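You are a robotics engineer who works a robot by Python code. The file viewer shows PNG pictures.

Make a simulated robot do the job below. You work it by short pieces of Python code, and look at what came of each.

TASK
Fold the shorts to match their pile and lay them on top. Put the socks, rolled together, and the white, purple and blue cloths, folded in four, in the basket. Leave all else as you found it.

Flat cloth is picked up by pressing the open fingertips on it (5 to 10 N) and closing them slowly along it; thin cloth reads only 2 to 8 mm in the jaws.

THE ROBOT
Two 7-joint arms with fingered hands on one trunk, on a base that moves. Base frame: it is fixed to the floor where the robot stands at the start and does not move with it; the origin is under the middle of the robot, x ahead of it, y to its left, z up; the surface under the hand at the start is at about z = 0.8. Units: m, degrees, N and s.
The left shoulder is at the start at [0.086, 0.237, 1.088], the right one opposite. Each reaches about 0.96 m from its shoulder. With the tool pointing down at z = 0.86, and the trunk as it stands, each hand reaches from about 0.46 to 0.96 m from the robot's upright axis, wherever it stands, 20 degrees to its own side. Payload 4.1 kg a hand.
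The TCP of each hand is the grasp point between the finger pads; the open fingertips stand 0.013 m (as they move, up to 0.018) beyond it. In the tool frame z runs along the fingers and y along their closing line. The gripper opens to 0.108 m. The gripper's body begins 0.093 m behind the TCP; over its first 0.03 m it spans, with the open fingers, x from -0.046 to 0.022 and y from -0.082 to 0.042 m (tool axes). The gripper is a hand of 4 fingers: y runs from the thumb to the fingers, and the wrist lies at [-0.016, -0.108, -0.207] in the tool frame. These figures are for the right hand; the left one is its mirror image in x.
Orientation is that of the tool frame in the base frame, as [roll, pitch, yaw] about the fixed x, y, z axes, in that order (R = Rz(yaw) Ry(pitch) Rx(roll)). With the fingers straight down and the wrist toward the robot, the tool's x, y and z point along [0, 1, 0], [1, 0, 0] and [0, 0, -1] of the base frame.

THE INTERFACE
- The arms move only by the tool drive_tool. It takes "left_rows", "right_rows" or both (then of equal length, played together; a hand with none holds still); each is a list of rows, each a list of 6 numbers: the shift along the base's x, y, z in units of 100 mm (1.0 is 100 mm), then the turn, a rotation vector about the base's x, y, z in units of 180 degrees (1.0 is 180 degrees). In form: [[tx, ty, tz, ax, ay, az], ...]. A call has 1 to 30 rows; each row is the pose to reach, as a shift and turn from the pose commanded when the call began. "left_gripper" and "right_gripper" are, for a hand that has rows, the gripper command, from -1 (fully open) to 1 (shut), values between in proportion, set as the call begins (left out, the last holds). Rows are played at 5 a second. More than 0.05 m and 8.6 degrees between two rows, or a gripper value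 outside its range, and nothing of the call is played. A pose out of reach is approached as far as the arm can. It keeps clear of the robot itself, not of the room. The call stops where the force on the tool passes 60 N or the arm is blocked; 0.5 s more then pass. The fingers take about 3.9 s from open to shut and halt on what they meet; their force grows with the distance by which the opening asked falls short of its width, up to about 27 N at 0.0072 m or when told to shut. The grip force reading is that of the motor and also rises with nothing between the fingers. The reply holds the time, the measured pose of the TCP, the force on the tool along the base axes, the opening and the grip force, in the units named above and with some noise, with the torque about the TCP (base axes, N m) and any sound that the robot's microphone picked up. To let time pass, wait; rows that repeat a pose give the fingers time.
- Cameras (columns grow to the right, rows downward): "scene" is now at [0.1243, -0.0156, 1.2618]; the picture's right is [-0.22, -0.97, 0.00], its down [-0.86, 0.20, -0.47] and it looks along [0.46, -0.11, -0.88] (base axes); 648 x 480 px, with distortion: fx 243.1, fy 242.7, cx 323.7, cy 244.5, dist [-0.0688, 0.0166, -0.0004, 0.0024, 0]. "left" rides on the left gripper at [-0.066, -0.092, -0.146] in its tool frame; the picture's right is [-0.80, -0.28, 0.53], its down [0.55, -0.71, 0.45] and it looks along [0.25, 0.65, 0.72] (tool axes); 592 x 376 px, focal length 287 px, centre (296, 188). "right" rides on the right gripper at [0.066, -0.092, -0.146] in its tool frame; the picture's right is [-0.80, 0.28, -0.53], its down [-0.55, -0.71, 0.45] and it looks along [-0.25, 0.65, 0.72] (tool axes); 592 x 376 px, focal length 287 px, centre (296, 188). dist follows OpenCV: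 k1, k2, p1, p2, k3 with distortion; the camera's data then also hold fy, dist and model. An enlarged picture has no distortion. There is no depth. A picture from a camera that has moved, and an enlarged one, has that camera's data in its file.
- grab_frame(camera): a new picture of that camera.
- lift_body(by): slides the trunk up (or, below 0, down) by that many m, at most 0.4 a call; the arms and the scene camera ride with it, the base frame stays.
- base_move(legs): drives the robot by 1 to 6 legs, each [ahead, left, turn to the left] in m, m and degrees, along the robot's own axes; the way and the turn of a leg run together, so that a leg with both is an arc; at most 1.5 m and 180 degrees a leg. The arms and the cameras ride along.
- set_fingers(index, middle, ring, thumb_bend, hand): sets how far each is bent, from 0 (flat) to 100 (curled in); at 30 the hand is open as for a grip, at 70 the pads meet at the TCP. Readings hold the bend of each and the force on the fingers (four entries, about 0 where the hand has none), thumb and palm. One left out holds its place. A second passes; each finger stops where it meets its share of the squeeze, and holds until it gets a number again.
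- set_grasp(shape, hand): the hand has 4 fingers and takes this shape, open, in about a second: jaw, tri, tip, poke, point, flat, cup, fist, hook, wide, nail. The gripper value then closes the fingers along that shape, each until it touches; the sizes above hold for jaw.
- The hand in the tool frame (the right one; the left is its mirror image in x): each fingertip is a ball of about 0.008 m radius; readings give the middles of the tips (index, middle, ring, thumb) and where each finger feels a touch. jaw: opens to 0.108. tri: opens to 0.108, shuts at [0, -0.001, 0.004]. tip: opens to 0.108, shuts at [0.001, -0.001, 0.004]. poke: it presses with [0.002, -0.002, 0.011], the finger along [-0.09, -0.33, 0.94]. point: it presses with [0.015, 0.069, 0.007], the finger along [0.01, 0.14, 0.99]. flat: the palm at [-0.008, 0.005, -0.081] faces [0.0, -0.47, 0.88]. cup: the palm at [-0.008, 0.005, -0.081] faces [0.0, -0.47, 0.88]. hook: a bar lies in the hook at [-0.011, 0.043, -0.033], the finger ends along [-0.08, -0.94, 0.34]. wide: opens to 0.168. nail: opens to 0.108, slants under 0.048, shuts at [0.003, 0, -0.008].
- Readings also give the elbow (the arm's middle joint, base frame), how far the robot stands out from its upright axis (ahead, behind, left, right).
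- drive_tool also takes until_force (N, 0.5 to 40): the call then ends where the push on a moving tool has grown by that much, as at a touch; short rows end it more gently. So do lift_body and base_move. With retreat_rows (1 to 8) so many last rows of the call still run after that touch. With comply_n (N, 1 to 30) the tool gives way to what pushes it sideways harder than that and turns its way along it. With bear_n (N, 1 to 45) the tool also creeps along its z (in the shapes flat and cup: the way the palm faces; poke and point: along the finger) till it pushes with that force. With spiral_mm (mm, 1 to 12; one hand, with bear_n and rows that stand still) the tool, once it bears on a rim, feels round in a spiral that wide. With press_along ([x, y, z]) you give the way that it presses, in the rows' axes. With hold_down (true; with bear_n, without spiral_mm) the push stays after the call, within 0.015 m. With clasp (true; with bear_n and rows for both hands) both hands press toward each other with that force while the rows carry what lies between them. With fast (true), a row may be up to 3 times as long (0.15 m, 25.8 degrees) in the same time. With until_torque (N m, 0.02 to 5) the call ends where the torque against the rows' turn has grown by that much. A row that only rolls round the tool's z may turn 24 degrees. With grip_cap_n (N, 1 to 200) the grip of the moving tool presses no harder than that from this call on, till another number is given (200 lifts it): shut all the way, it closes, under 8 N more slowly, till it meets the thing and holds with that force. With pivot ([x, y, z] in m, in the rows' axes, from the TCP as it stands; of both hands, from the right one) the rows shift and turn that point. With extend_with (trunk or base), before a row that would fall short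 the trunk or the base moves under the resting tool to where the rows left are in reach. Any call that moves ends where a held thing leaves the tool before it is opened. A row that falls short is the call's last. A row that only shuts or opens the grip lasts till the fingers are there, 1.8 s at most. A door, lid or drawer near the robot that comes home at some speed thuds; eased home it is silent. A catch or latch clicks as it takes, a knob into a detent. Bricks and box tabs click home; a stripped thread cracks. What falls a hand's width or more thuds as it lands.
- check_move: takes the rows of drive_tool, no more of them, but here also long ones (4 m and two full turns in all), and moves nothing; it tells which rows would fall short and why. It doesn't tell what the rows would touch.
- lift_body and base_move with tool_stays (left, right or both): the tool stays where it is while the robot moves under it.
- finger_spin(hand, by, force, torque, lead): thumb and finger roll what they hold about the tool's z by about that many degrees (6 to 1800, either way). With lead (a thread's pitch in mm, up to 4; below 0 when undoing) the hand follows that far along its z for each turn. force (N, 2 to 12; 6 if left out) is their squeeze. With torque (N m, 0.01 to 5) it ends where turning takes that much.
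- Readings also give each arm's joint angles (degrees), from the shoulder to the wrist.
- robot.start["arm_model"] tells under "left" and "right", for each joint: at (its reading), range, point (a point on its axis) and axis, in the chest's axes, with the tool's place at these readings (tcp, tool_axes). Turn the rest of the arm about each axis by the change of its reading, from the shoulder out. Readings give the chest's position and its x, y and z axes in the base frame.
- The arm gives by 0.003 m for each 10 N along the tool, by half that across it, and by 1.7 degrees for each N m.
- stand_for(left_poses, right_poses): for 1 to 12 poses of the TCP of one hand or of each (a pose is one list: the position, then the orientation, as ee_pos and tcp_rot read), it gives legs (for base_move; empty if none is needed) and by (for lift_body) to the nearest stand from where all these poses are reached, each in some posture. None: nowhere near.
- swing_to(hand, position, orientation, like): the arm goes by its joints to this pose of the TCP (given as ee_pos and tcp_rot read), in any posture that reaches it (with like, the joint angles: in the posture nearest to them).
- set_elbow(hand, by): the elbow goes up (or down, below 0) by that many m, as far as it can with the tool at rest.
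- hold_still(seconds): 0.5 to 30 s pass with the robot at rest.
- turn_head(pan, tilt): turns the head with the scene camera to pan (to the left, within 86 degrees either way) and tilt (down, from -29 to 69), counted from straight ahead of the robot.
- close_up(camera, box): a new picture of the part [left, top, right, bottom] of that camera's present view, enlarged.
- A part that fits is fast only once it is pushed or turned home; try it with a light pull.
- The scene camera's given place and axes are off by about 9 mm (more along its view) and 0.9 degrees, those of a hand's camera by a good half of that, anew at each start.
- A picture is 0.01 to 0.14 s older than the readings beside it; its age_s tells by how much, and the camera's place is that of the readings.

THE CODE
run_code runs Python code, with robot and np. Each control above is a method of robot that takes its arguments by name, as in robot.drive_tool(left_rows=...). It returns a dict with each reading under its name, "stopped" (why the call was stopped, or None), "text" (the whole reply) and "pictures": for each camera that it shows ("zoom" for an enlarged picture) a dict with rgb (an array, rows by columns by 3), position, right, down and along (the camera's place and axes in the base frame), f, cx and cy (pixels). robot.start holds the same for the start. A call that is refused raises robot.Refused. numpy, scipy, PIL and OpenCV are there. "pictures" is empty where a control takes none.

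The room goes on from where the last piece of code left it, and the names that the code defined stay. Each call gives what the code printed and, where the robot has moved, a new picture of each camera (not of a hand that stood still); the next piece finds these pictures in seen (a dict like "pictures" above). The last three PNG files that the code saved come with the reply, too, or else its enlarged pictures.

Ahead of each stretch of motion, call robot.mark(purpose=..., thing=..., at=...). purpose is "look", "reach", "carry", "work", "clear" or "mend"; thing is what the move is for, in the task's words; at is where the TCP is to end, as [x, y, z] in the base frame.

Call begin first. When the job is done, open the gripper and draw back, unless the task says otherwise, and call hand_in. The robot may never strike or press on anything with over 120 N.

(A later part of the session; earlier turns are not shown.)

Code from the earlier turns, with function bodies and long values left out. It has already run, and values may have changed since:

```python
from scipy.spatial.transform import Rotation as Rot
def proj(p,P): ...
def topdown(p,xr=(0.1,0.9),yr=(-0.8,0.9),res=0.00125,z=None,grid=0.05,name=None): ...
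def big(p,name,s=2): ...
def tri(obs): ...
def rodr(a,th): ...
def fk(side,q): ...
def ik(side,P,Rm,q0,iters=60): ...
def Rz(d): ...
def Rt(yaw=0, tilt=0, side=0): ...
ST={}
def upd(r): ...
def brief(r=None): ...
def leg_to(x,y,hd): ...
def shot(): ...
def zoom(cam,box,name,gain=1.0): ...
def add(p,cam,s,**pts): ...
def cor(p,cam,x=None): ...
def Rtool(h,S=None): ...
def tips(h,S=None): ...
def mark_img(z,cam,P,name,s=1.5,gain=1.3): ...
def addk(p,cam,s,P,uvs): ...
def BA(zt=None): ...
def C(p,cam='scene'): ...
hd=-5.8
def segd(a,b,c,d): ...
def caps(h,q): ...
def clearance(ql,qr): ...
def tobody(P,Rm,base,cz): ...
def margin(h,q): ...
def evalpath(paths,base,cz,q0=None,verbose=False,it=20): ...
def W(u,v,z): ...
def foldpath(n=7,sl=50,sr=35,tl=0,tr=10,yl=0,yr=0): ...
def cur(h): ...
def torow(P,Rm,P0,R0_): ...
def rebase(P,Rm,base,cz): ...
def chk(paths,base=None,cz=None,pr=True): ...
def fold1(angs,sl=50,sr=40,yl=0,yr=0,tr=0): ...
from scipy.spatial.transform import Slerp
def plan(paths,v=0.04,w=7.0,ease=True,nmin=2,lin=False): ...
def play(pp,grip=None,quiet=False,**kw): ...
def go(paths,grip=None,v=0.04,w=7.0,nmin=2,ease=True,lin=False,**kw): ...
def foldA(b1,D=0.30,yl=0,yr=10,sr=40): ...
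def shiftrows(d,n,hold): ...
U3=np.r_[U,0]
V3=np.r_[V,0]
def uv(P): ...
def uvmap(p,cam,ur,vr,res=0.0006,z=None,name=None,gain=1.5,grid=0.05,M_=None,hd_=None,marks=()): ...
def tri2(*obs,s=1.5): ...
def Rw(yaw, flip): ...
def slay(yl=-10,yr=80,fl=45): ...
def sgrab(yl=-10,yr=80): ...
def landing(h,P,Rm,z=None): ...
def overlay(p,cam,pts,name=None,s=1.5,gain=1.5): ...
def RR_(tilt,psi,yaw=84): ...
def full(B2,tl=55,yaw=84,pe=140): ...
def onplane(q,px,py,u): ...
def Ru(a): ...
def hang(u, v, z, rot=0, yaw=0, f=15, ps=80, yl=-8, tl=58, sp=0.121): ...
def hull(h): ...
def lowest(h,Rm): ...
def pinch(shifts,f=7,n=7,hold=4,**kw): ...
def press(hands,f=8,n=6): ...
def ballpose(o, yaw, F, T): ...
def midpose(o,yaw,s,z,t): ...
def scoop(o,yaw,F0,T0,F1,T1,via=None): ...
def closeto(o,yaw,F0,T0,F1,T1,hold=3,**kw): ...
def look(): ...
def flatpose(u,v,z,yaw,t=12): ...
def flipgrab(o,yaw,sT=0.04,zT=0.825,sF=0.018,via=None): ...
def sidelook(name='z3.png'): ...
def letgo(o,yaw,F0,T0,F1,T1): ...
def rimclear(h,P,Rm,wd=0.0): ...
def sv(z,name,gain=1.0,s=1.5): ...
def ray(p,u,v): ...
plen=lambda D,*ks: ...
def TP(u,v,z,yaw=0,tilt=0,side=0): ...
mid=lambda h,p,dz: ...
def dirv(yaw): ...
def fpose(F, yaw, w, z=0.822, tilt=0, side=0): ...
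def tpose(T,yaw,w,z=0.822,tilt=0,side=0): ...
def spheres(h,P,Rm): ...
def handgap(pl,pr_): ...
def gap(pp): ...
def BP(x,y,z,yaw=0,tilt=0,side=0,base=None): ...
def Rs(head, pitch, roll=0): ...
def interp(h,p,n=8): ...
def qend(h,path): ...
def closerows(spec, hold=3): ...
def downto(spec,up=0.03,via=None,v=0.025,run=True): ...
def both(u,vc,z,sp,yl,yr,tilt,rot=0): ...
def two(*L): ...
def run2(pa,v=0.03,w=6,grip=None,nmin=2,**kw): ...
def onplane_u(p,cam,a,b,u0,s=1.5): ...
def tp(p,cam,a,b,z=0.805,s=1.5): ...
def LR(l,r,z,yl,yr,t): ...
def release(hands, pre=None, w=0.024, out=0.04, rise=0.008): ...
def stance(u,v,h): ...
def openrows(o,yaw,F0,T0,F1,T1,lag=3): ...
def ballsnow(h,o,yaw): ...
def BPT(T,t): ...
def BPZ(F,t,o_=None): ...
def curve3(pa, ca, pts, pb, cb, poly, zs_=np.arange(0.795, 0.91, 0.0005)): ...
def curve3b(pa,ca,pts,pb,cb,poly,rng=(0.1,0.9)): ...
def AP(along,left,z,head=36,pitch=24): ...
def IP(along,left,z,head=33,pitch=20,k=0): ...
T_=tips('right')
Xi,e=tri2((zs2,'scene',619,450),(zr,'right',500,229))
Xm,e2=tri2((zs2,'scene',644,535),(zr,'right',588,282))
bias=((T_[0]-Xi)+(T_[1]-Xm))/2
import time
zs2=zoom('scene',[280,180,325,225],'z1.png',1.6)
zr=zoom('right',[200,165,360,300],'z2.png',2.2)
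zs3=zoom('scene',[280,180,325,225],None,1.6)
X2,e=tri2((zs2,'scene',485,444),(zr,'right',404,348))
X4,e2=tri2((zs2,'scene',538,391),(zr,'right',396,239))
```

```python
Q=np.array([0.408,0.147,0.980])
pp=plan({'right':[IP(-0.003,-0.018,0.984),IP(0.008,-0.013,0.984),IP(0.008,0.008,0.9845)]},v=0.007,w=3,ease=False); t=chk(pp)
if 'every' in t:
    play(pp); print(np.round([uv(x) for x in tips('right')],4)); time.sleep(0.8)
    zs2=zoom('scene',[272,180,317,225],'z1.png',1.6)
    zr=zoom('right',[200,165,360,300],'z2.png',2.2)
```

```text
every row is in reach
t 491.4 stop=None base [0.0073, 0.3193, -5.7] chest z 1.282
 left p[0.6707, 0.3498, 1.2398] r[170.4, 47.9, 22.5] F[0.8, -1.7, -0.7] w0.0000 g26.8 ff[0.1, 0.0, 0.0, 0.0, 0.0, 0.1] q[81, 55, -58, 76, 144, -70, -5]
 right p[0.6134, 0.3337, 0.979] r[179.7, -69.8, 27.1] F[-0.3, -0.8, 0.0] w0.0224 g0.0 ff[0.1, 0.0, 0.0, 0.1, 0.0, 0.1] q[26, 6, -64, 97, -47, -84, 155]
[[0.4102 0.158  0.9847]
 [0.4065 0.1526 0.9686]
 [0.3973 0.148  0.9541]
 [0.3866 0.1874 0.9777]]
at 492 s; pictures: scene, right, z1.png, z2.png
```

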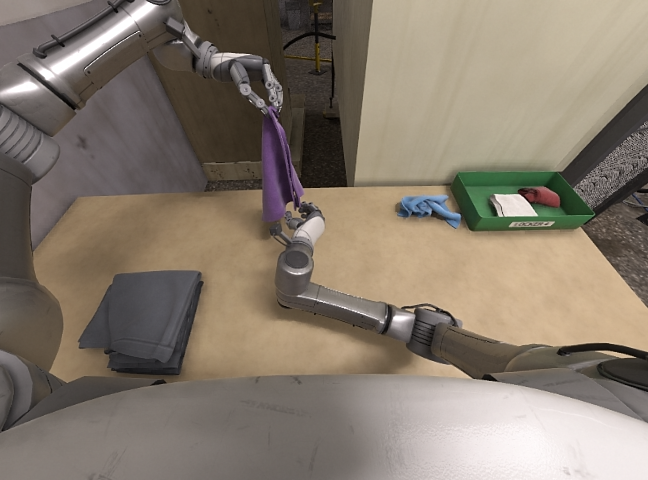

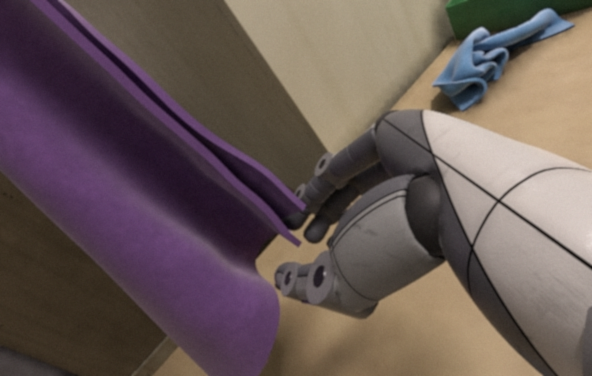

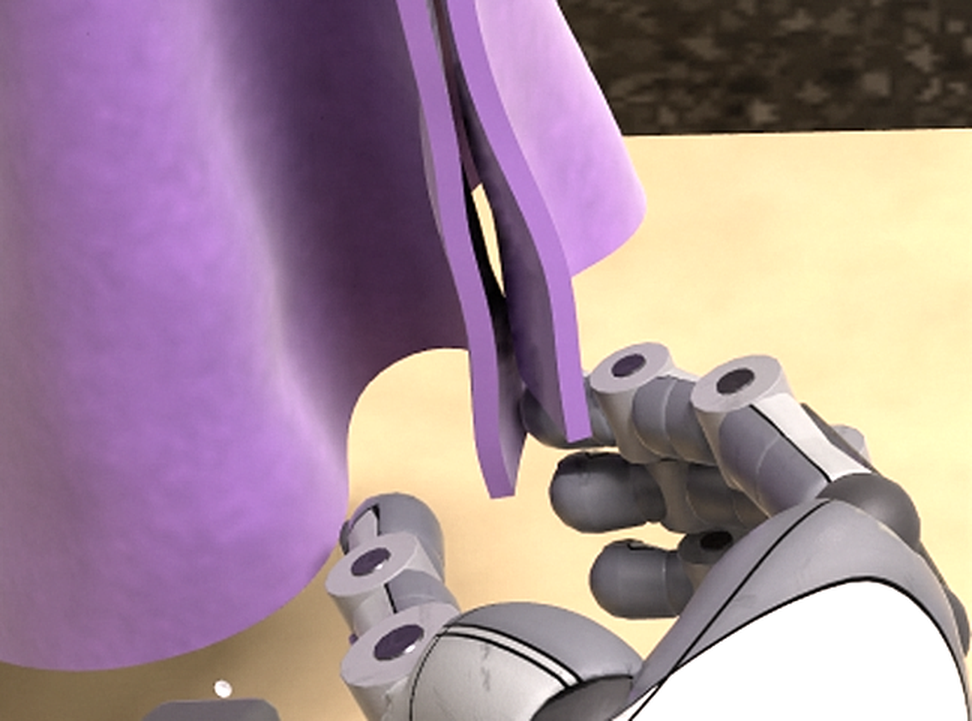

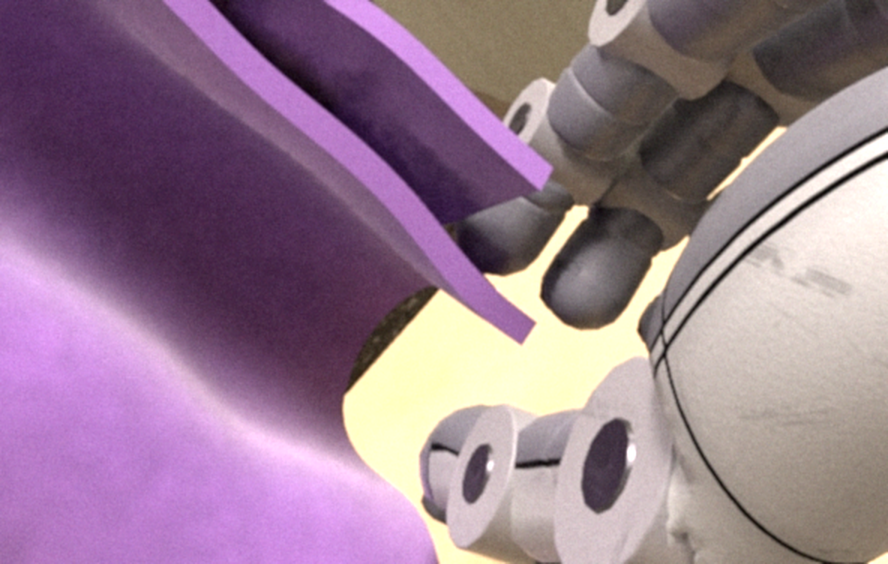

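```python
pp=plan({'right':[IP(0.004,0.018,0.9845),IP(0.0,0.030,0.985)]},v=0.007,w=3,ease=False); t=chk(pp)
if 'every' in t:
    play(pp); print(np.round([uv(x) for x in tips('right')],4)); time.sleep(0.8)
    zs2=zoom('scene',[265,180,310,225],'z1.png',1.6)
    zr=zoom('right',[200,165,360,300],'z2.png',2.2)
```

```text
every row is in reach
t 493.4 stop=None base [0.0073, 0.3193, -5.7] chest z 1.281
 left p[0.6708, 0.3499, 1.2397] r[170.4, 47.9, 22.5] F[0.6, -2.1, -2.2] w0.0000 g26.6 ff[0.0, 0.0, 0.0, 0.0, 0.0, 0.1] q[81, 55, -58, 76, 144, -70, -5]
 right p[0.5982, 0.3501, 0.9792] r[179.7, -70.3, 27.6] F[0.6, -1.2, 0.9] w0.0224 g0.1 ff[0.0, 0.0, 0.0, 0.1, 0.0, 0.0] q[26, 4, -66, 97, -48, -86, 155]
[[0.3934 0.1729 0.985 ]
 [0.3899 0.1676 0.9688]
 [0.3809 0.163  0.9542]
 [0.3697 0.2021 0.9779]]
at 494 s; pictures: scene, right, z1.png, z2.png
```

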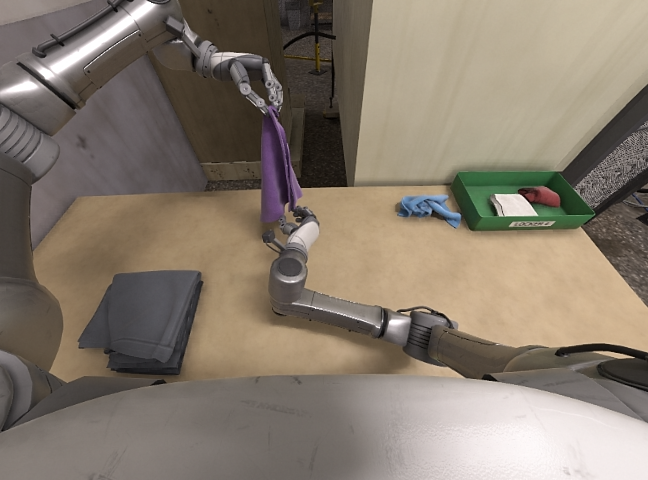

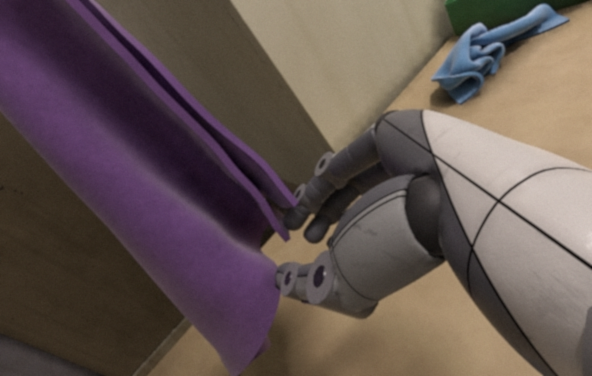

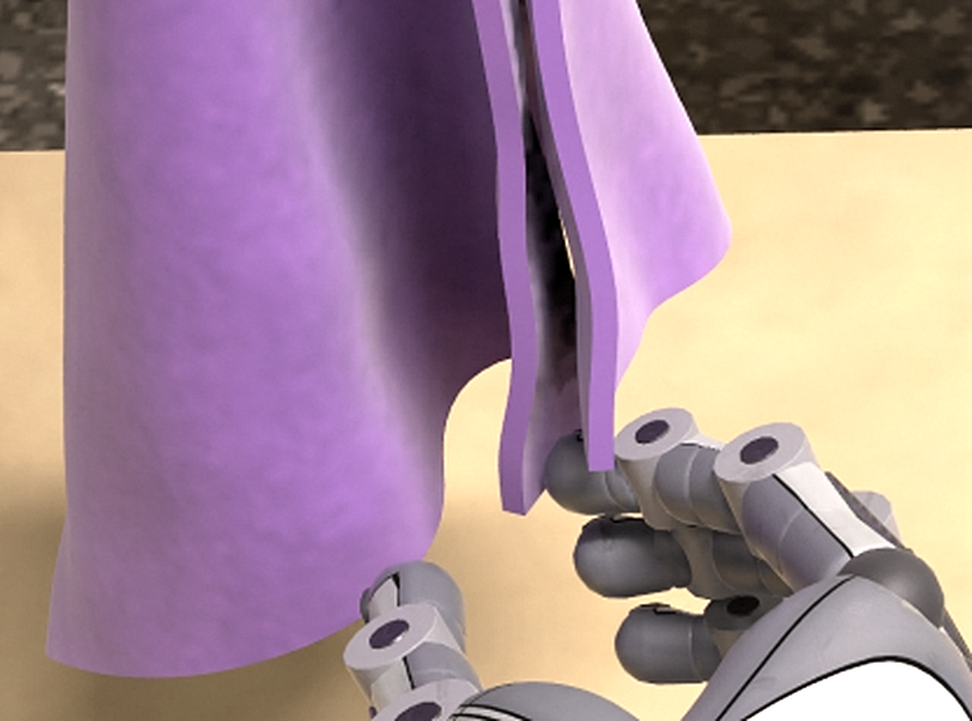

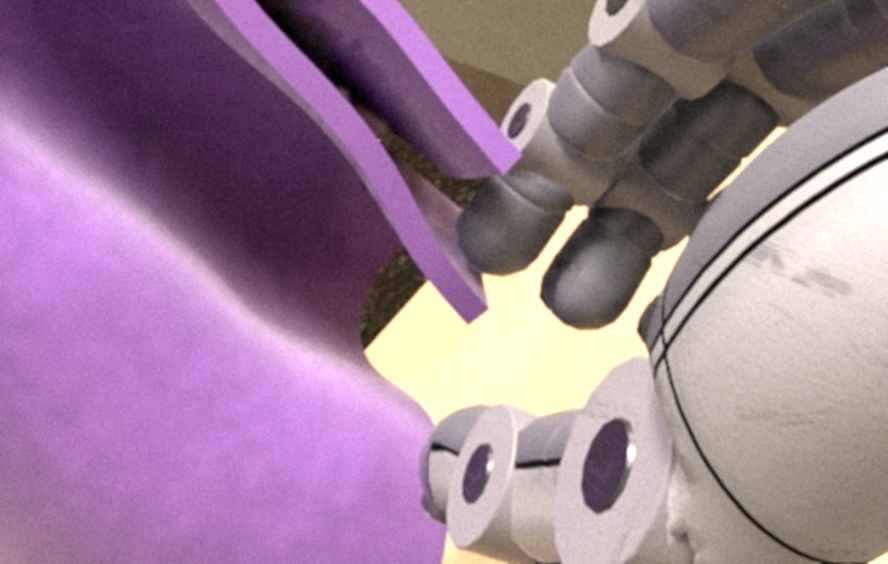

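```python
P,Rm=cur('right')
pp=plan({'right':[(P+0.003*U3+0.006*V3+[0,0,0.005],Rm),(P+0.014*U3+0.008*V3+[0,0,0.017],Rm)]},v=0.007,w=3,ease=False); t=chk(pp)
if 'every' in t:
    play(pp); print(np.round([uv(x) for x in tips('right')],4)); time.sleep(0.8)
    zs2=zoom('scene',[262,176,307,221],'z1.png',1.6)
    zr=zoom('right',[200,165,360,300],'z2.png',2.2)
```

```text
every row is in reach
t 496.0 stop=None base [0.0073, 0.3193, -5.7] chest z 1.281
 left p[0.6707, 0.35, 1.2398] r[170.4, 47.9, 22.5] F[0.8, -2.1, -1.3] w0.0000 g26.9 ff[0.0, 0.0, 0.0, 0.1, 0.0, 0.1] q[81, 55, -58, 76, 144, -70, -5]
 right p[0.613, 0.356, 0.9964] r[179.7, -70.3, 27.6] F[-1.1, -0.5, -0.3] w0.0224 g0.0 ff[0.0, 0.0, 0.0, 0.0, 0.0, 0.0] q[28, 3, -64, 97, -47, -86, 153]
[[0.4076 0.1802 1.0022]
 [0.4041 0.1749 0.986 ]
 [0.395  0.1703 0.9714]
 [0.3838 0.2095 0.9951]]
at 497 s; pictures: scene, right, z1.png, z2.png
```

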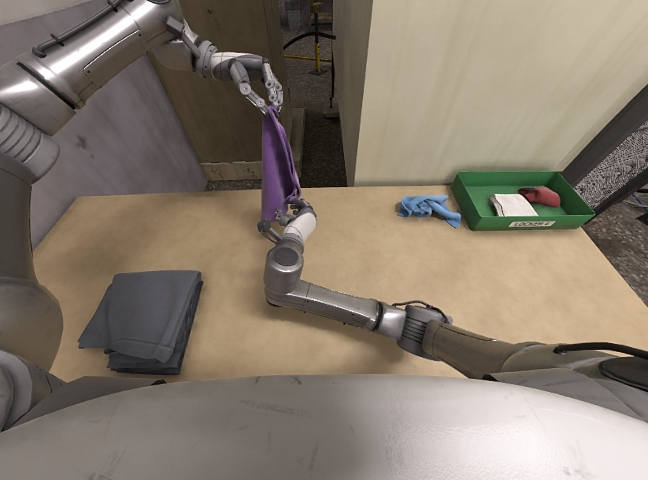

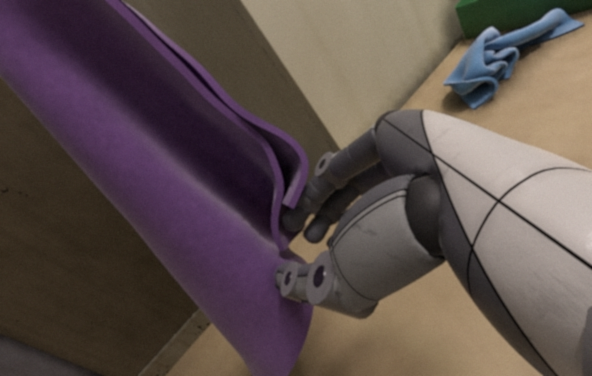

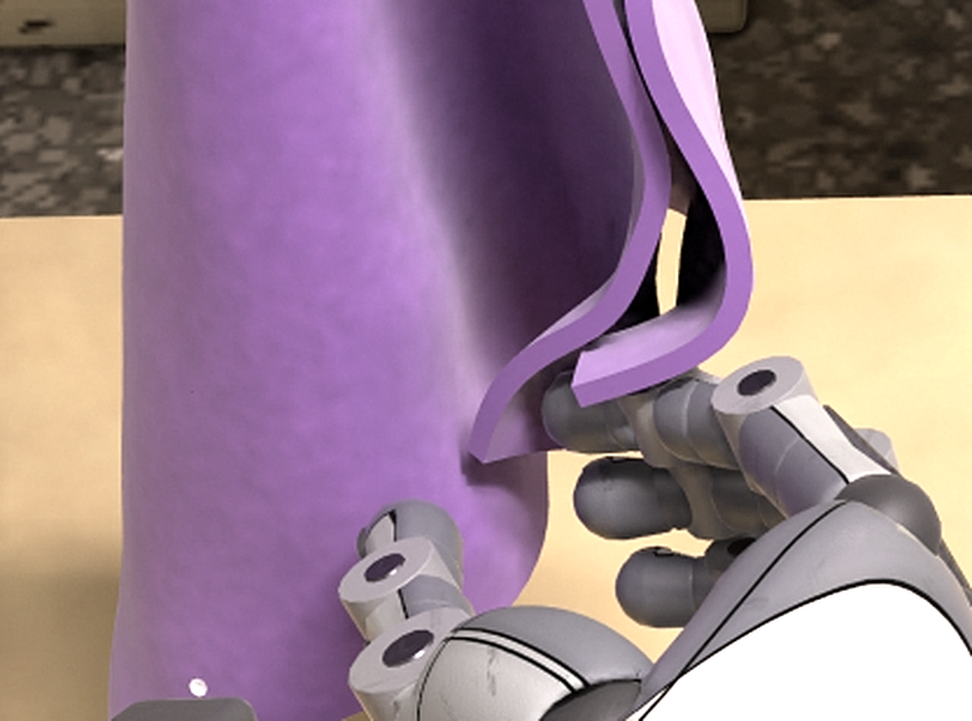

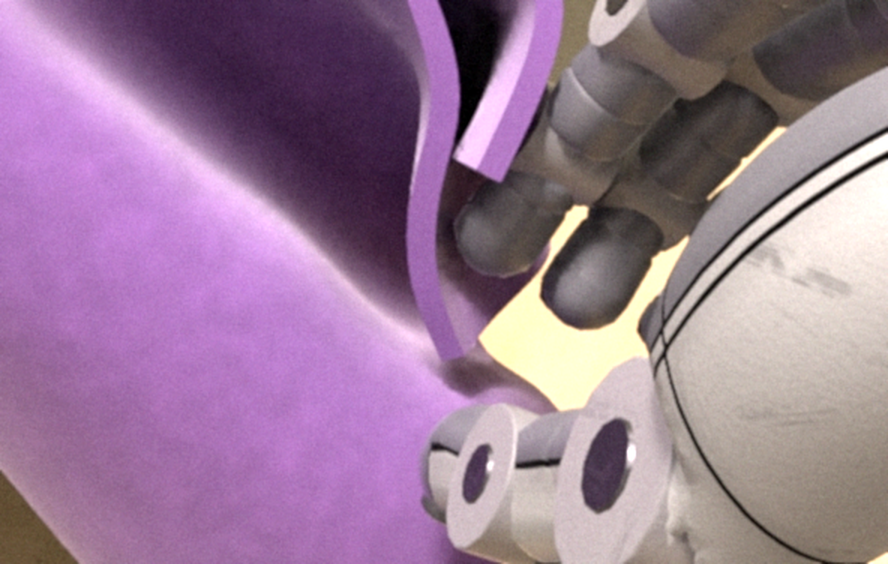

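```python
P,Rm=cur('right'); tool=lambda X: np.round(Rm.T@(X-P),4)
X,e=tri2((zs2,'scene',480,459),(zr,'right',454,357)); print('P2 tip',tool(X),e)
X,e=tri2((zs2,'scene',577,404),(zr,'right',502,180)); print('P4 tip',tool(X),e)
for q,e in curve3b(zr,'right',[(432,300),(421,240),(432,170),(445,90)],zs2,'scene',[(480,459),(497,400),(530,358),(590,322),(635,255),(657,180),(640,100)],(0.1,0.3)): print(' edge',tool(W(*q)),e)
for q,e in curve3b(zs2,'scene',[(520,456),(548,451)],zr,'right',[(463,355),(480,338),(515,295),(548,250)],(0.4,0.9)): print(' low',tool(W(*q)),e)
print(ST['right_fingertips'])
```

```text
P2 tip [0.0031 0.0002 0.015 ] 3.1
P4 tip [ 0.0193  0.0107 -0.0166] 7.4
 edge [ 0.0154 -0.0015 -0.0003] 0.3
 edge [ 0.0257 -0.0041 -0.0161] 0.1
 edge [ 0.037  -0.0138 -0.0438] 0.3
 edge [ 0.0452 -0.0217 -0.0654] 0.4
 low [-0.0048  0.0105  0.0265] 0.2
 low [-0.0076  0.0171  0.0305] 0.2
[[0.0076, 0.0172, 0.0042], [-0.0096, 0.0197, 0.0042], [-0.0267, 0.0186, -0.0004], [-0.0003, -0.0203, 0.0029]]
at 497 s; pictures: none, as the robot has not moved
```

```python
for hh in (15,22,28):
    pp=plan({'right':[IP(0.012,0.004,0.9925,head=hh)]},v=0.008,w=3.5,ease=False); t=chk(pp)
    if 'every' in t: break
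print(hh)
if 'every' in t:
    play(pp); print(np.round([uv(x) for x in tips('right')],4),ST['right_elbow']); time.sleep(1.0)
    zs2=zoom('scene',[270,178,315,223],'z1.png',1.6)
    zr=zoom('right',[200,165,360,300],'z2.png',2.2)
```

```text
every row is in reach
15
t 498.5 stop=None base [0.0073, 0.3193, -5.7] chest z 1.281
 left p[0.6708, 0.3502, 1.2399] r[170.4, 47.9, 22.5] F[-0.4, -1.7, -0.9] w0.0000 g27.6 ff[0.1, 0.0, 0.0, 0.0, 0.0, 0.0] q[81, 55, -58, 77, 144, -70, -5]
 right p[0.6239, 0.3354, 0.9867] r[179.4, -70.2, 9.8] F[-0.7, -0.8, -0.6] w0.0224 g0.1 ff[0.0, 0.1, 0.0, 0.0, 0.0, 0.0] q[32, -3, -65, 85, -48, -102, 163]
[[0.4164 0.1568 0.9925]
 [0.4114 0.1528 0.9763]
 [0.4014 0.1512 0.9618]
 [0.4029 0.192  0.9854]] [0.269, 0.115, 0.963]
at 500 s; pictures: scene, right, z1.png, z2.png
```

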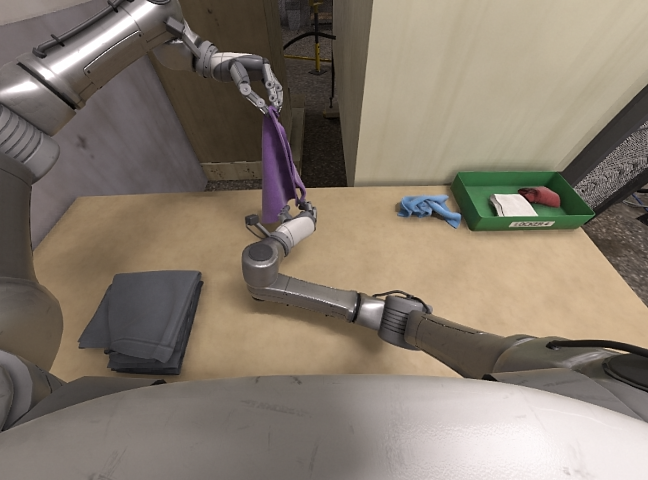

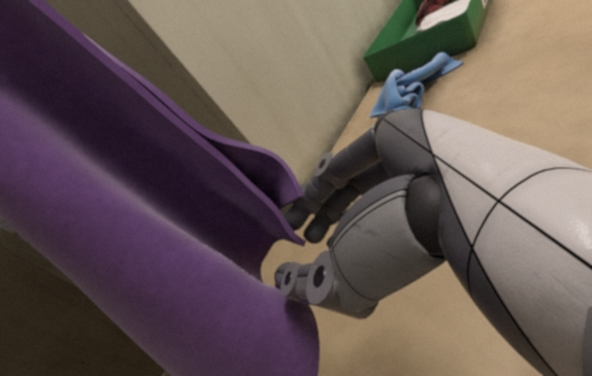

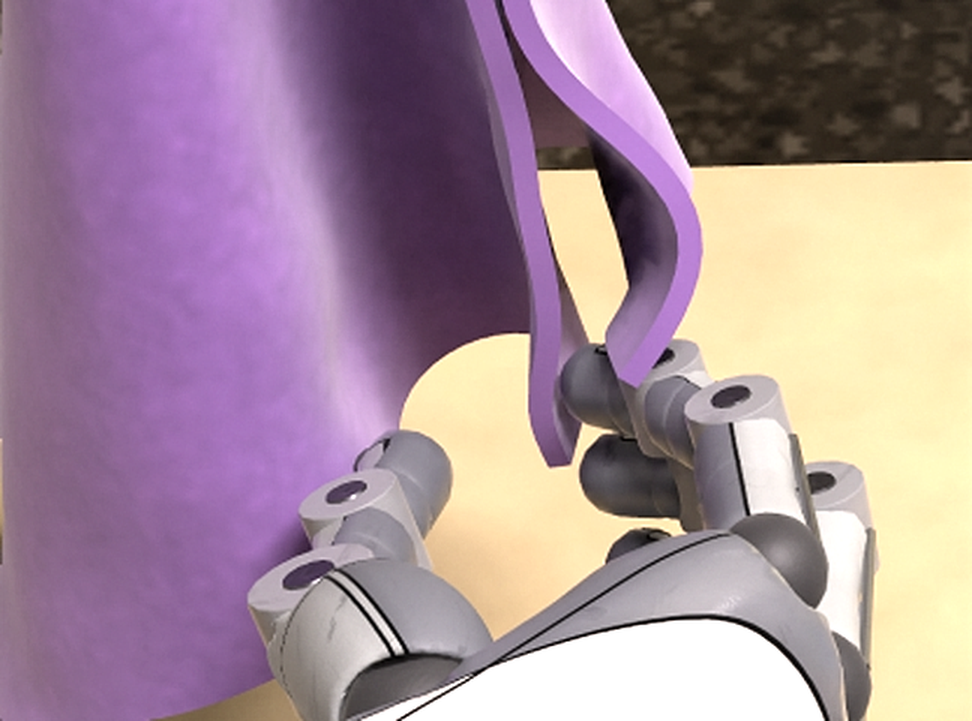

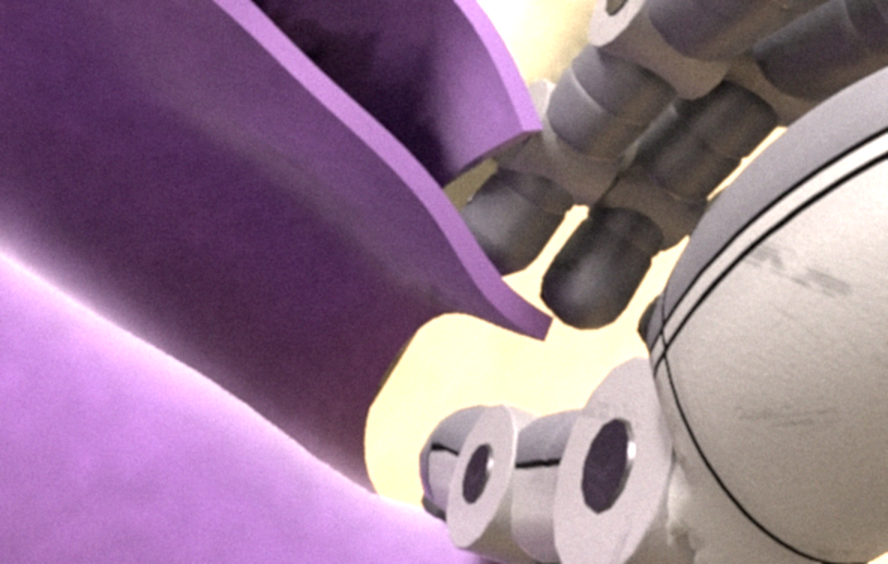

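```python
pp=plan({'right':[IP(0.011,-0.011,0.9935,head=16),IP(0.021,-0.014,0.998,head=18)]},v=0.008,w=3.5,ease=False); t=chk(pp)
if 'every' in t:
    play(pp); print(np.round([uv(x) for x in tips('right')],4)); time.sleep(1.0)
    zs2=zoom('scene',[275,174,320,219],'z1.png',1.6)
    zr=zoom('right',[200,165,360,300],'z2.png',2.2)
```

```text
every row is in reach
t 500.9 stop=None base [0.0073, 0.3193, -5.7] chest z 1.281
 left p[0.6707, 0.35, 1.2398] r[170.4, 47.9, 22.5] F[-0.5, -1.4, -0.7] w0.0000 g27.0 ff[0.1, 0.0, 0.1, 0.0, 0.1, 0.0] q[81, 55, -58, 77, 144, -70, -5]
 right p[0.638, 0.3218, 0.9926] r[-179.1, -69.9, 11.2] F[-0.9, -0.5, -0.4] w0.0224 g0.1 ff[0.0, 0.0, 0.0, 0.0, 0.1, 0.1] q[31, -1, -61, 88, -48, -97, 159]
[[0.4326 0.1452 0.9982]
 [0.4277 0.1411 0.982 ]
 [0.4176 0.1391 0.9676]
 [0.4173 0.1797 0.9914]]
at 502 s; pictures: scene, right, z1.png, z2.png
```

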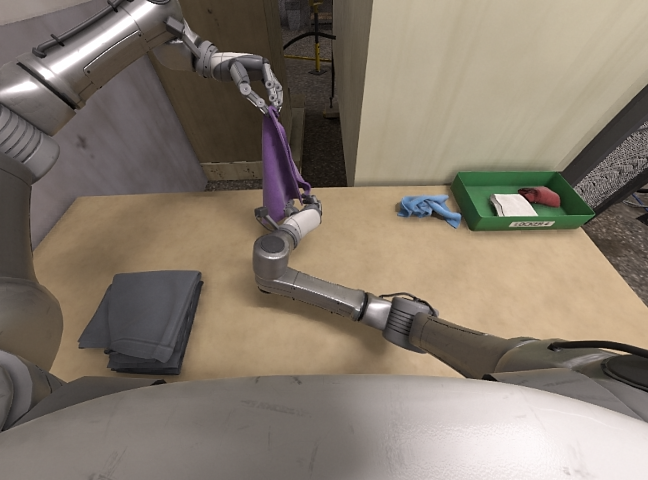

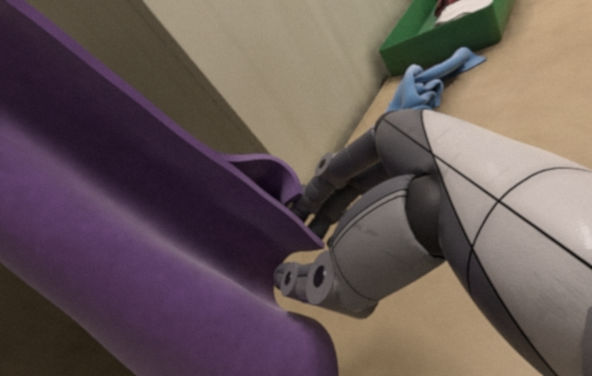

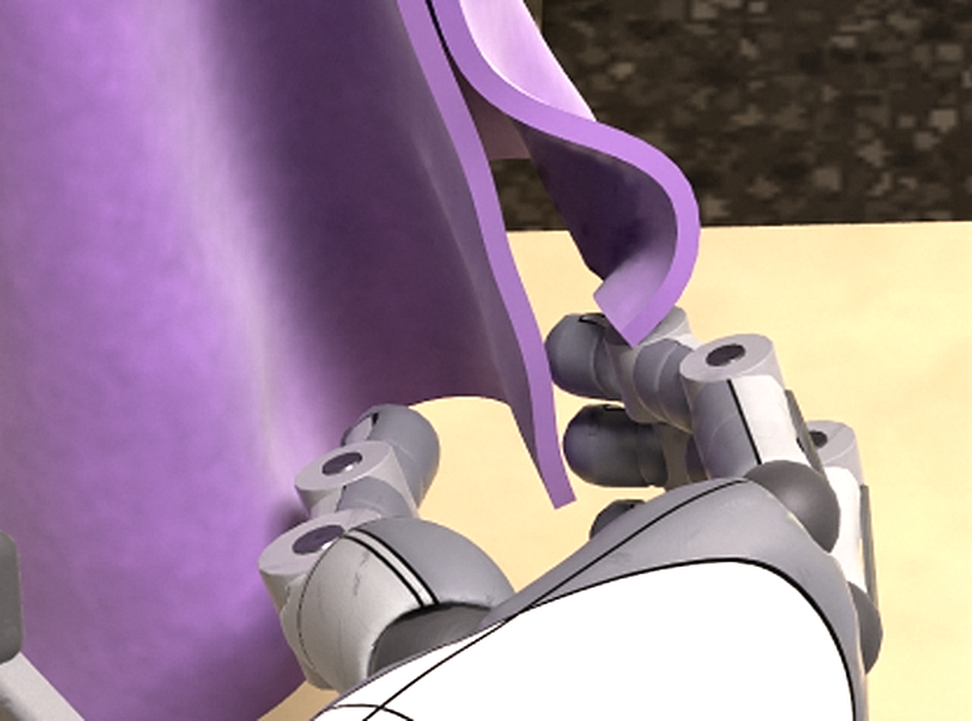

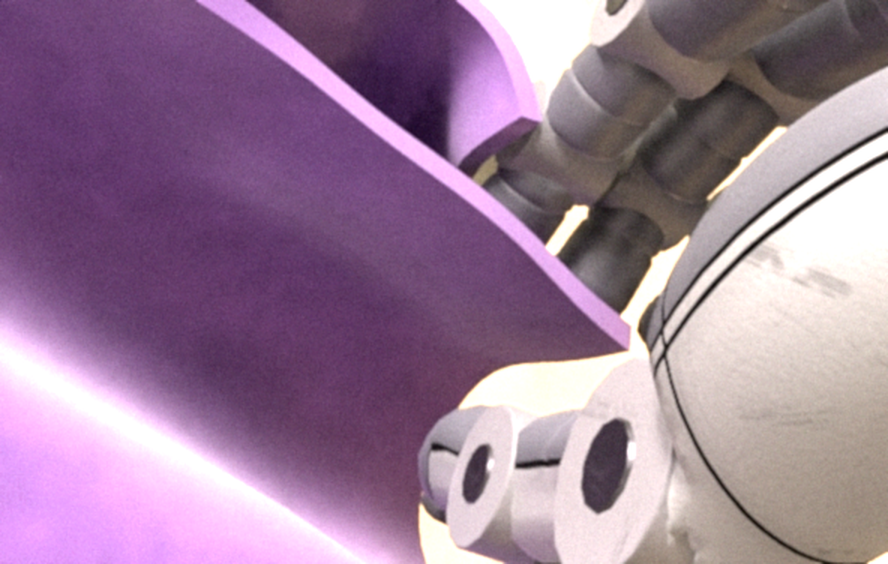

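```python
P,Rm=cur('right')
rows=[(P+Rm[:,1]*0.009*min(1,k/4),Rm) for k in range(1,9)]
play({'right':rows},grip={'right':0})
zs2=zoom('scene',[275,174,320,219],'z1.png',1.6)
zr=zoom('right',[200,165,360,300],'z2.png',2.2)
```

```text
t 503.8 stop=None base [0.0073, 0.3193, -5.7] chest z 1.281
 left p[0.6706, 0.35, 1.2395] r[170.4, 47.9, 22.5] F[-0.5, -1.1, -1.4] w0.0000 g26.8 ff[0.0, 0.0, 0.0, 0.0, 0.0, 0.0] q[81, 55, -58, 77, 144, -70, -5]
 right p[0.64, 0.313, 0.9925] r[-179.1, -69.9, 11.1] F[-2.0, 0.4, 1.5] w0.0000 g27.1 ff[0.0, 0.1, 0.0, 0.0, 0.0, 0.1] q[30, 0, -61, 89, -48, -96, 159]
at 504 s; pictures: scene, right, z1.png, z2.png
```

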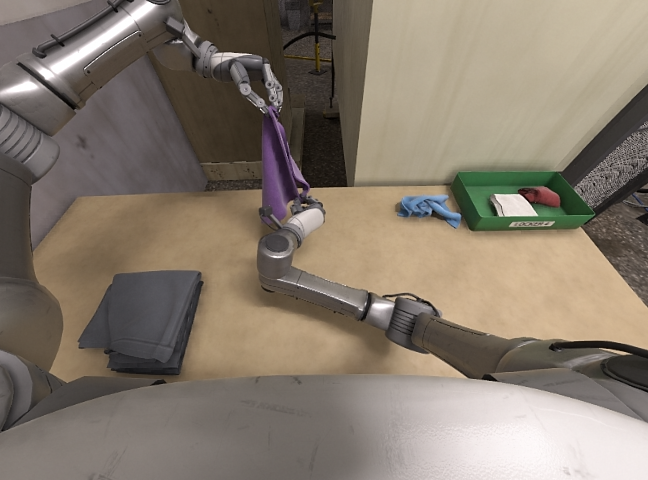

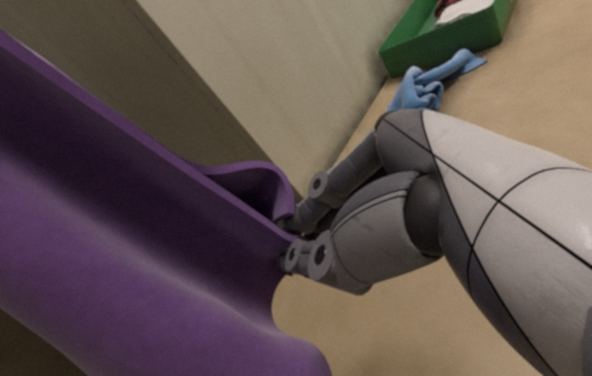

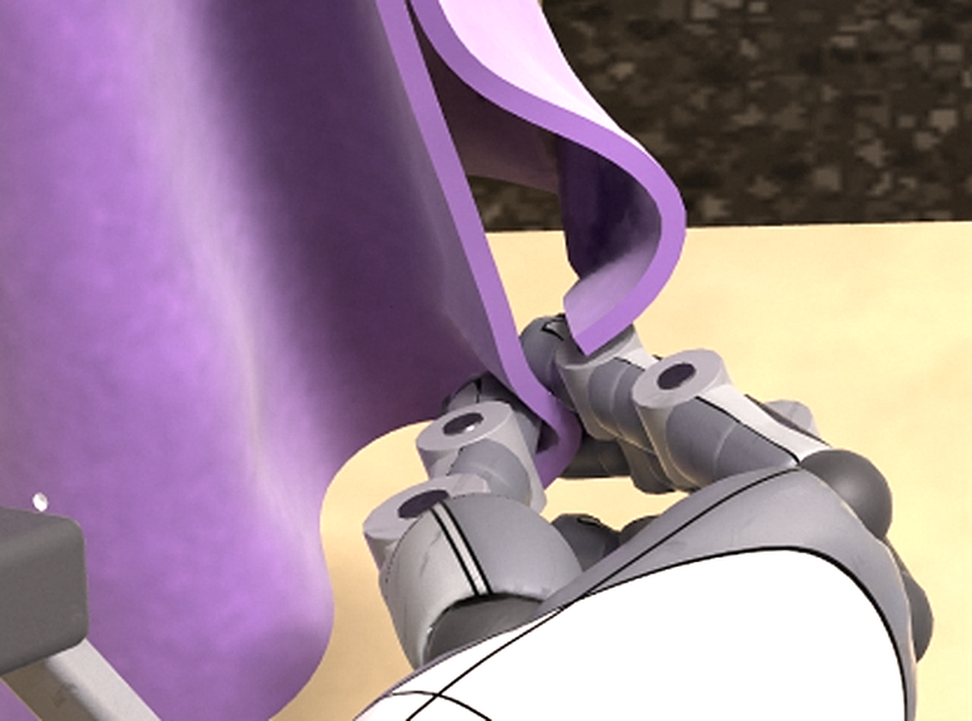

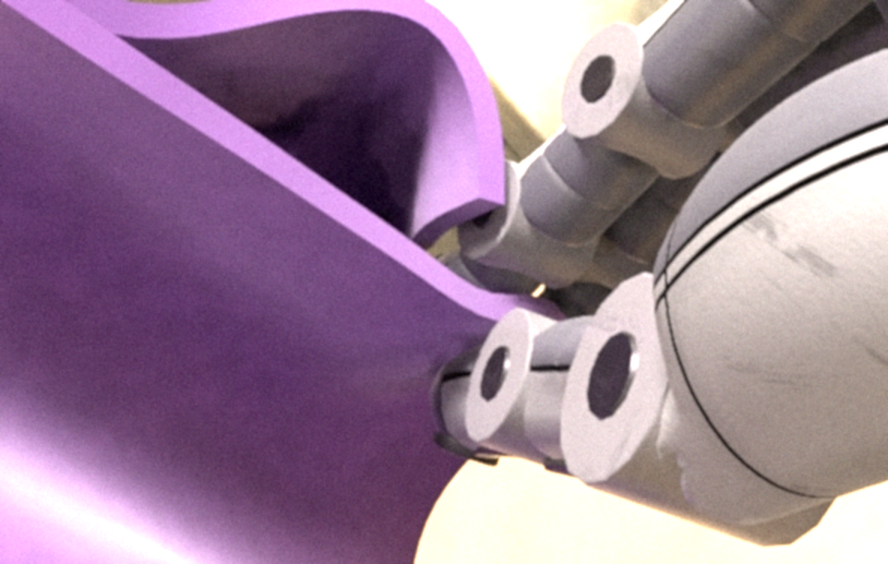

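```python
Ls=[np.array(x) for x in [(0.44,0.19,1.235),(0.42,0.19,1.21),(0.38,0.19,1.17),(0.345,0.19,1.135)]]
ds=[(-0.42,-0.30,-0.856),(-0.40,-0.68,-0.61),(-0.16,-0.95,-0.26),(0,-1,0)]
RL=Slerp([0,1],Rot.from_matrix([cur('left')[1],Rt(hd-38,14,-52)])); RR=Slerp([0,1],Rot.from_matrix([cur('right')[1],Rt(hd+8,22,5)]))
pl=[];prr=[]
for L,d_,f in zip(Ls,ds,(0.22,0.52,0.8,1.0)):
    d_=np.array(d_)/np.linalg.norm(d_); Rr=L+0.245*d_
    pl.append((W(*L),RL(f).as_matrix())); prr.append((W(*Rr),RR(f).as_matrix()))
pp=plan({'left':pl,'right':prr},v=0.025,w=5.5)
print(np.round([np.linalg.norm(a[0]-b[0]) for a,b in zip(pp['left'],pp['right'])],3))
t=chk(pp); print(gap(pp),evalpath(pp,ST['robot x, y, heading'],1.282))
if 'every' in t:
    robot.mark(purpose='work',thing='purple cloth',at=prr[-1][0].tolist())
    play(pp); time.sleep(1.0)
    zs=zoom('scene',[220,110,420,300],'z1.png',1.3)
```

```text
[0.25  0.248 0.247 0.247 0.244 0.242 0.242 0.243 0.244 0.245 0.244 0.244
 0.245 0.245 0.245 0.244 0.245 0.245 0.245]
every row is in reach
0.173 (np.float64(0.0), np.float64(0.159), 2)
t 509.4 stop=None base [0.0073, 0.3193, -5.7] chest z 1.281
 left p[0.5644, 0.3592, 1.1354] r[165.6, 52.0, 45.7] F[-0.1, -3.0, -2.5] w0.0000 g27.6 ff[0.1, 0.1, 0.0, 0.0, 0.0, 0.0] q[78, 78, -82, 126, 130, -11, 17]
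 right p[0.5411, 0.1162, 1.1355] r[158.3, -4.6, 92.1] F[1.3, 1.5, -1.0] w0.0000 g27.2 ff[0.0, 0.0, 0.0, 0.1, 0.0, 0.0] q[30, 15, -22, 144, 4, -109, 34]
at 511 s; pictures: scene, right, left, z1.png
```

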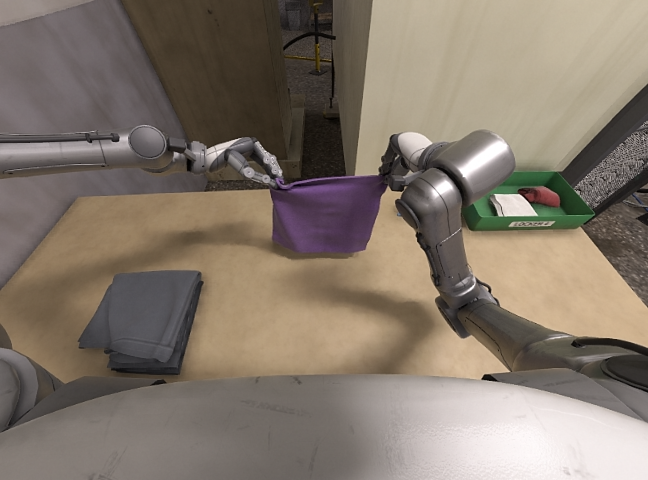

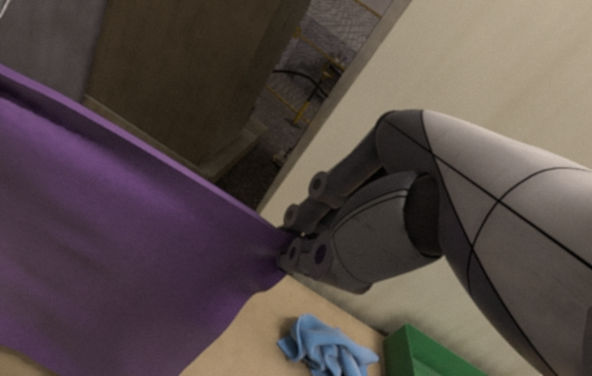

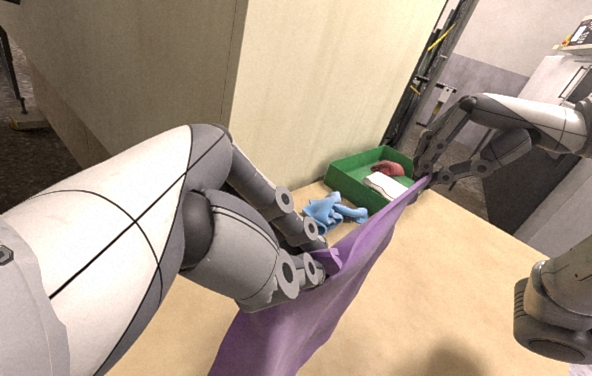

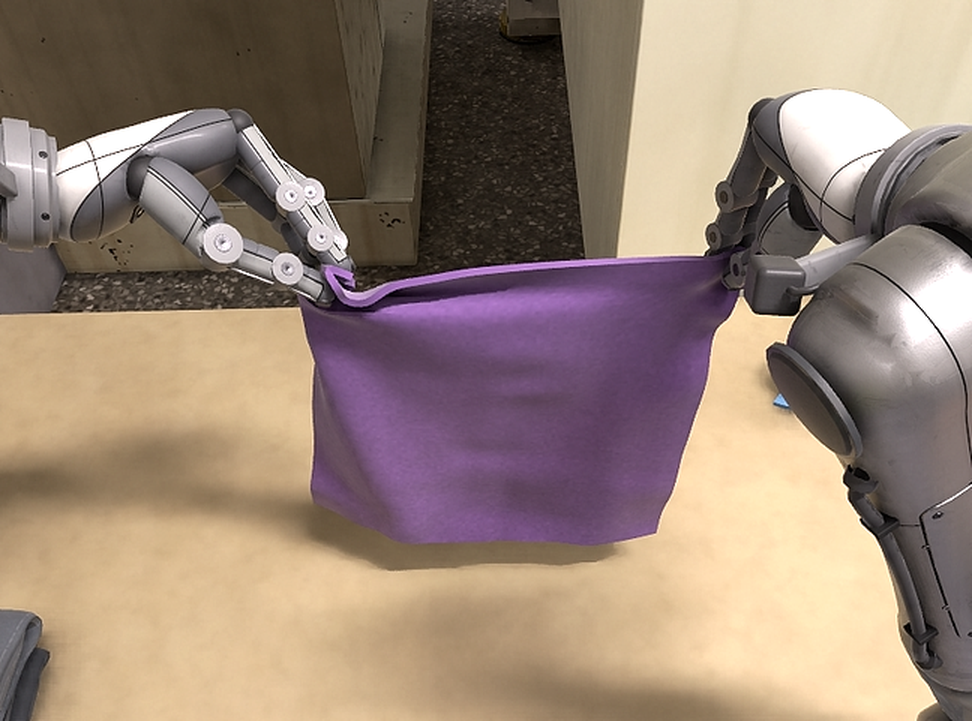

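```python
import inspect
print([k for k in ST.keys()])
for k in ['left_elbow','right_elbow']:
    print(k, ST.get(k))
for h in ['left','right']:
    P,R=cur(h); print(h, uv(P), P[2])
zs=zoom('scene',[160,20,500,300],'s.png')
```

```text
['stopped', 't', 'left_ee_pos', 'left_tcp_rot', 'left_contact_force', 'left_wrist_torque', 'left_gripper_width', 'left_grasp_force', 'left_shape', 'left_bend', 'left_finger forces', 'left_fingertips', 'left_joint angles', 'left_elbow', 'right_ee_pos', 'right_tcp_rot', 'right_contact_force', 'right_wrist_torque', 'right_gripper_width', 'right_grasp_force', 'right_shape', 'right_bend', 'right_finger forces', 'right_fingertips', 'right_joint angles', 'right_elbow', 'trunk travel left (down, up)', 'robot x, y, heading', 'stands out', 'chest position', 'chest axes', 'head pan, tilt', "left joints allow a turn about the tool's z of", "right joints allow a turn about the tool's z of", 'left_mean force', 'right_mean force', 'left_touch', 'right_touch', 'stops so far', 'stopped in leg 1', 'stopped in row 5 (right hand)', 'stopped in row 4 (left hand)']
left_elbow [0.363, 0.833, 1.352]
right_elbow [0.275, -0.023, 0.977]
left [0.344  0.1893 1.1354] 1.1354
right [ 0.3454 -0.0548  1.1355] 1.1355
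at 511 s; pictures: s.png
```

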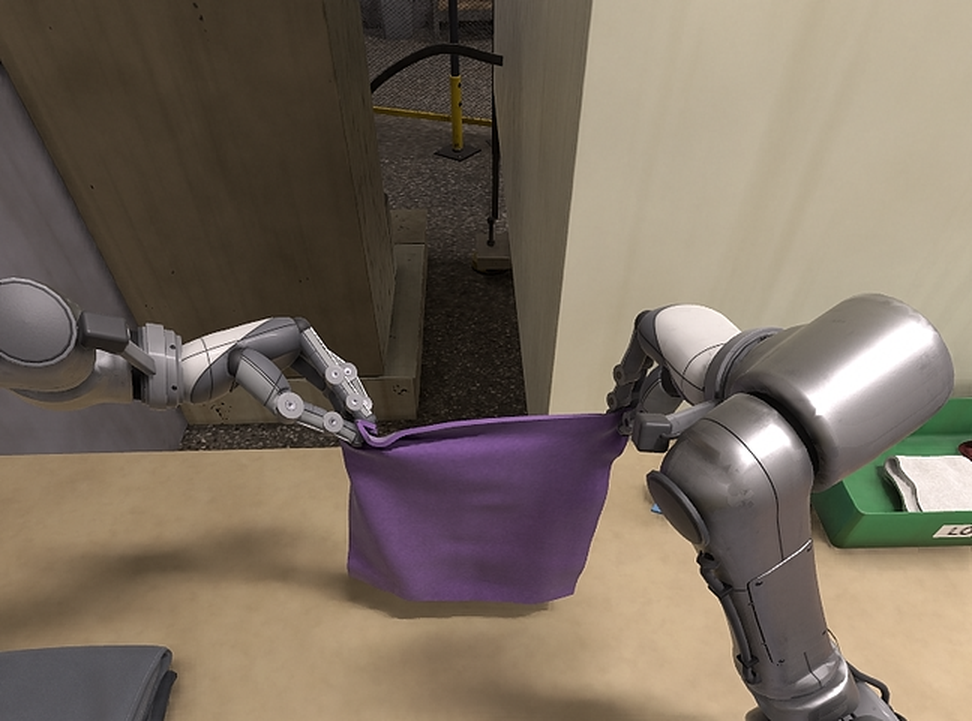

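```python
for cam in ['left','right']:
    r=robot.grab_frame(camera=cam)
    big(r['pictures'][cam],cam+'.png',s=2)
r=robot.grab_frame(camera='scene'); big(r['pictures']['scene'],'sc.png',s=2)
for h in ['left','right']:
    print(h, ST[h+'_joint angles'], ST[h+'_gripper_width'], ST[h+'_grasp_force'])
    print(tips(h))
def decomp(R):
    # find yaw, tilt, side with Rt(hd+yaw,tilt,side)=R
    from scipy.optimize import least_squares
    from scipy.spatial.transform import Rotation as Ro
    def toM(x):
        return x.as_matrix() if hasattr(x,'as_matrix') else np.array(x)
    Rm=toM(R)
    f=lambda x: Ro.from_matrix(toM(TP(0,0,1,*x)[1]).T@Rm).as_rotvec()
    s=least_squares(f,[0,20,0]); return s.x.round(1), np.abs(s.fun).max()
for h in ['left','right']: print(decomp(cur(h)[1]))
print(type(cur('left')[1]))
print(TP(0.3,0,1,0,0,0))
```

```text
left [77.6, 78.0, -82.0, 125.6, 129.9, -10.8, 17.3] 0.0 27.6
[[0.55962133 0.35152384 1.14030212]
 [0.56864978 0.35573619 1.1276604 ]
 [0.57703417 0.37141769 1.11295862]
 [0.55192964 0.36267329 1.13091823]]
right [30.4, 15.4, -21.7, 144.2, 4.5, -109.3, 34.2] 0.0 27.2
[[0.54483047 0.12636561 1.13438023]
 [0.54732245 0.11048785 1.1307269 ]
 [0.54232213 0.08990783 1.13218965]
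 [0.53570171 0.11718235 1.12956843]]
(array([-38.5,  14.4, -52. ]), np.float64(4.02208050924551e-09))
(array([ 7.9, 21.7,  4.6]), np.float64(9.337627666069954e-12))
<class 'numpy.ndarray'>
(array([0.50146421, 0.17528311, 1.        ]), array([[ 0.1010563 ,  0.99488071,  0.        ],
       [ 0.99488071, -0.1010563 ,  0.        ],
       [ 0.        ,  0.        , -1.        ]]))
at 511 s; pictures: left.png, right.png, sc.png
```

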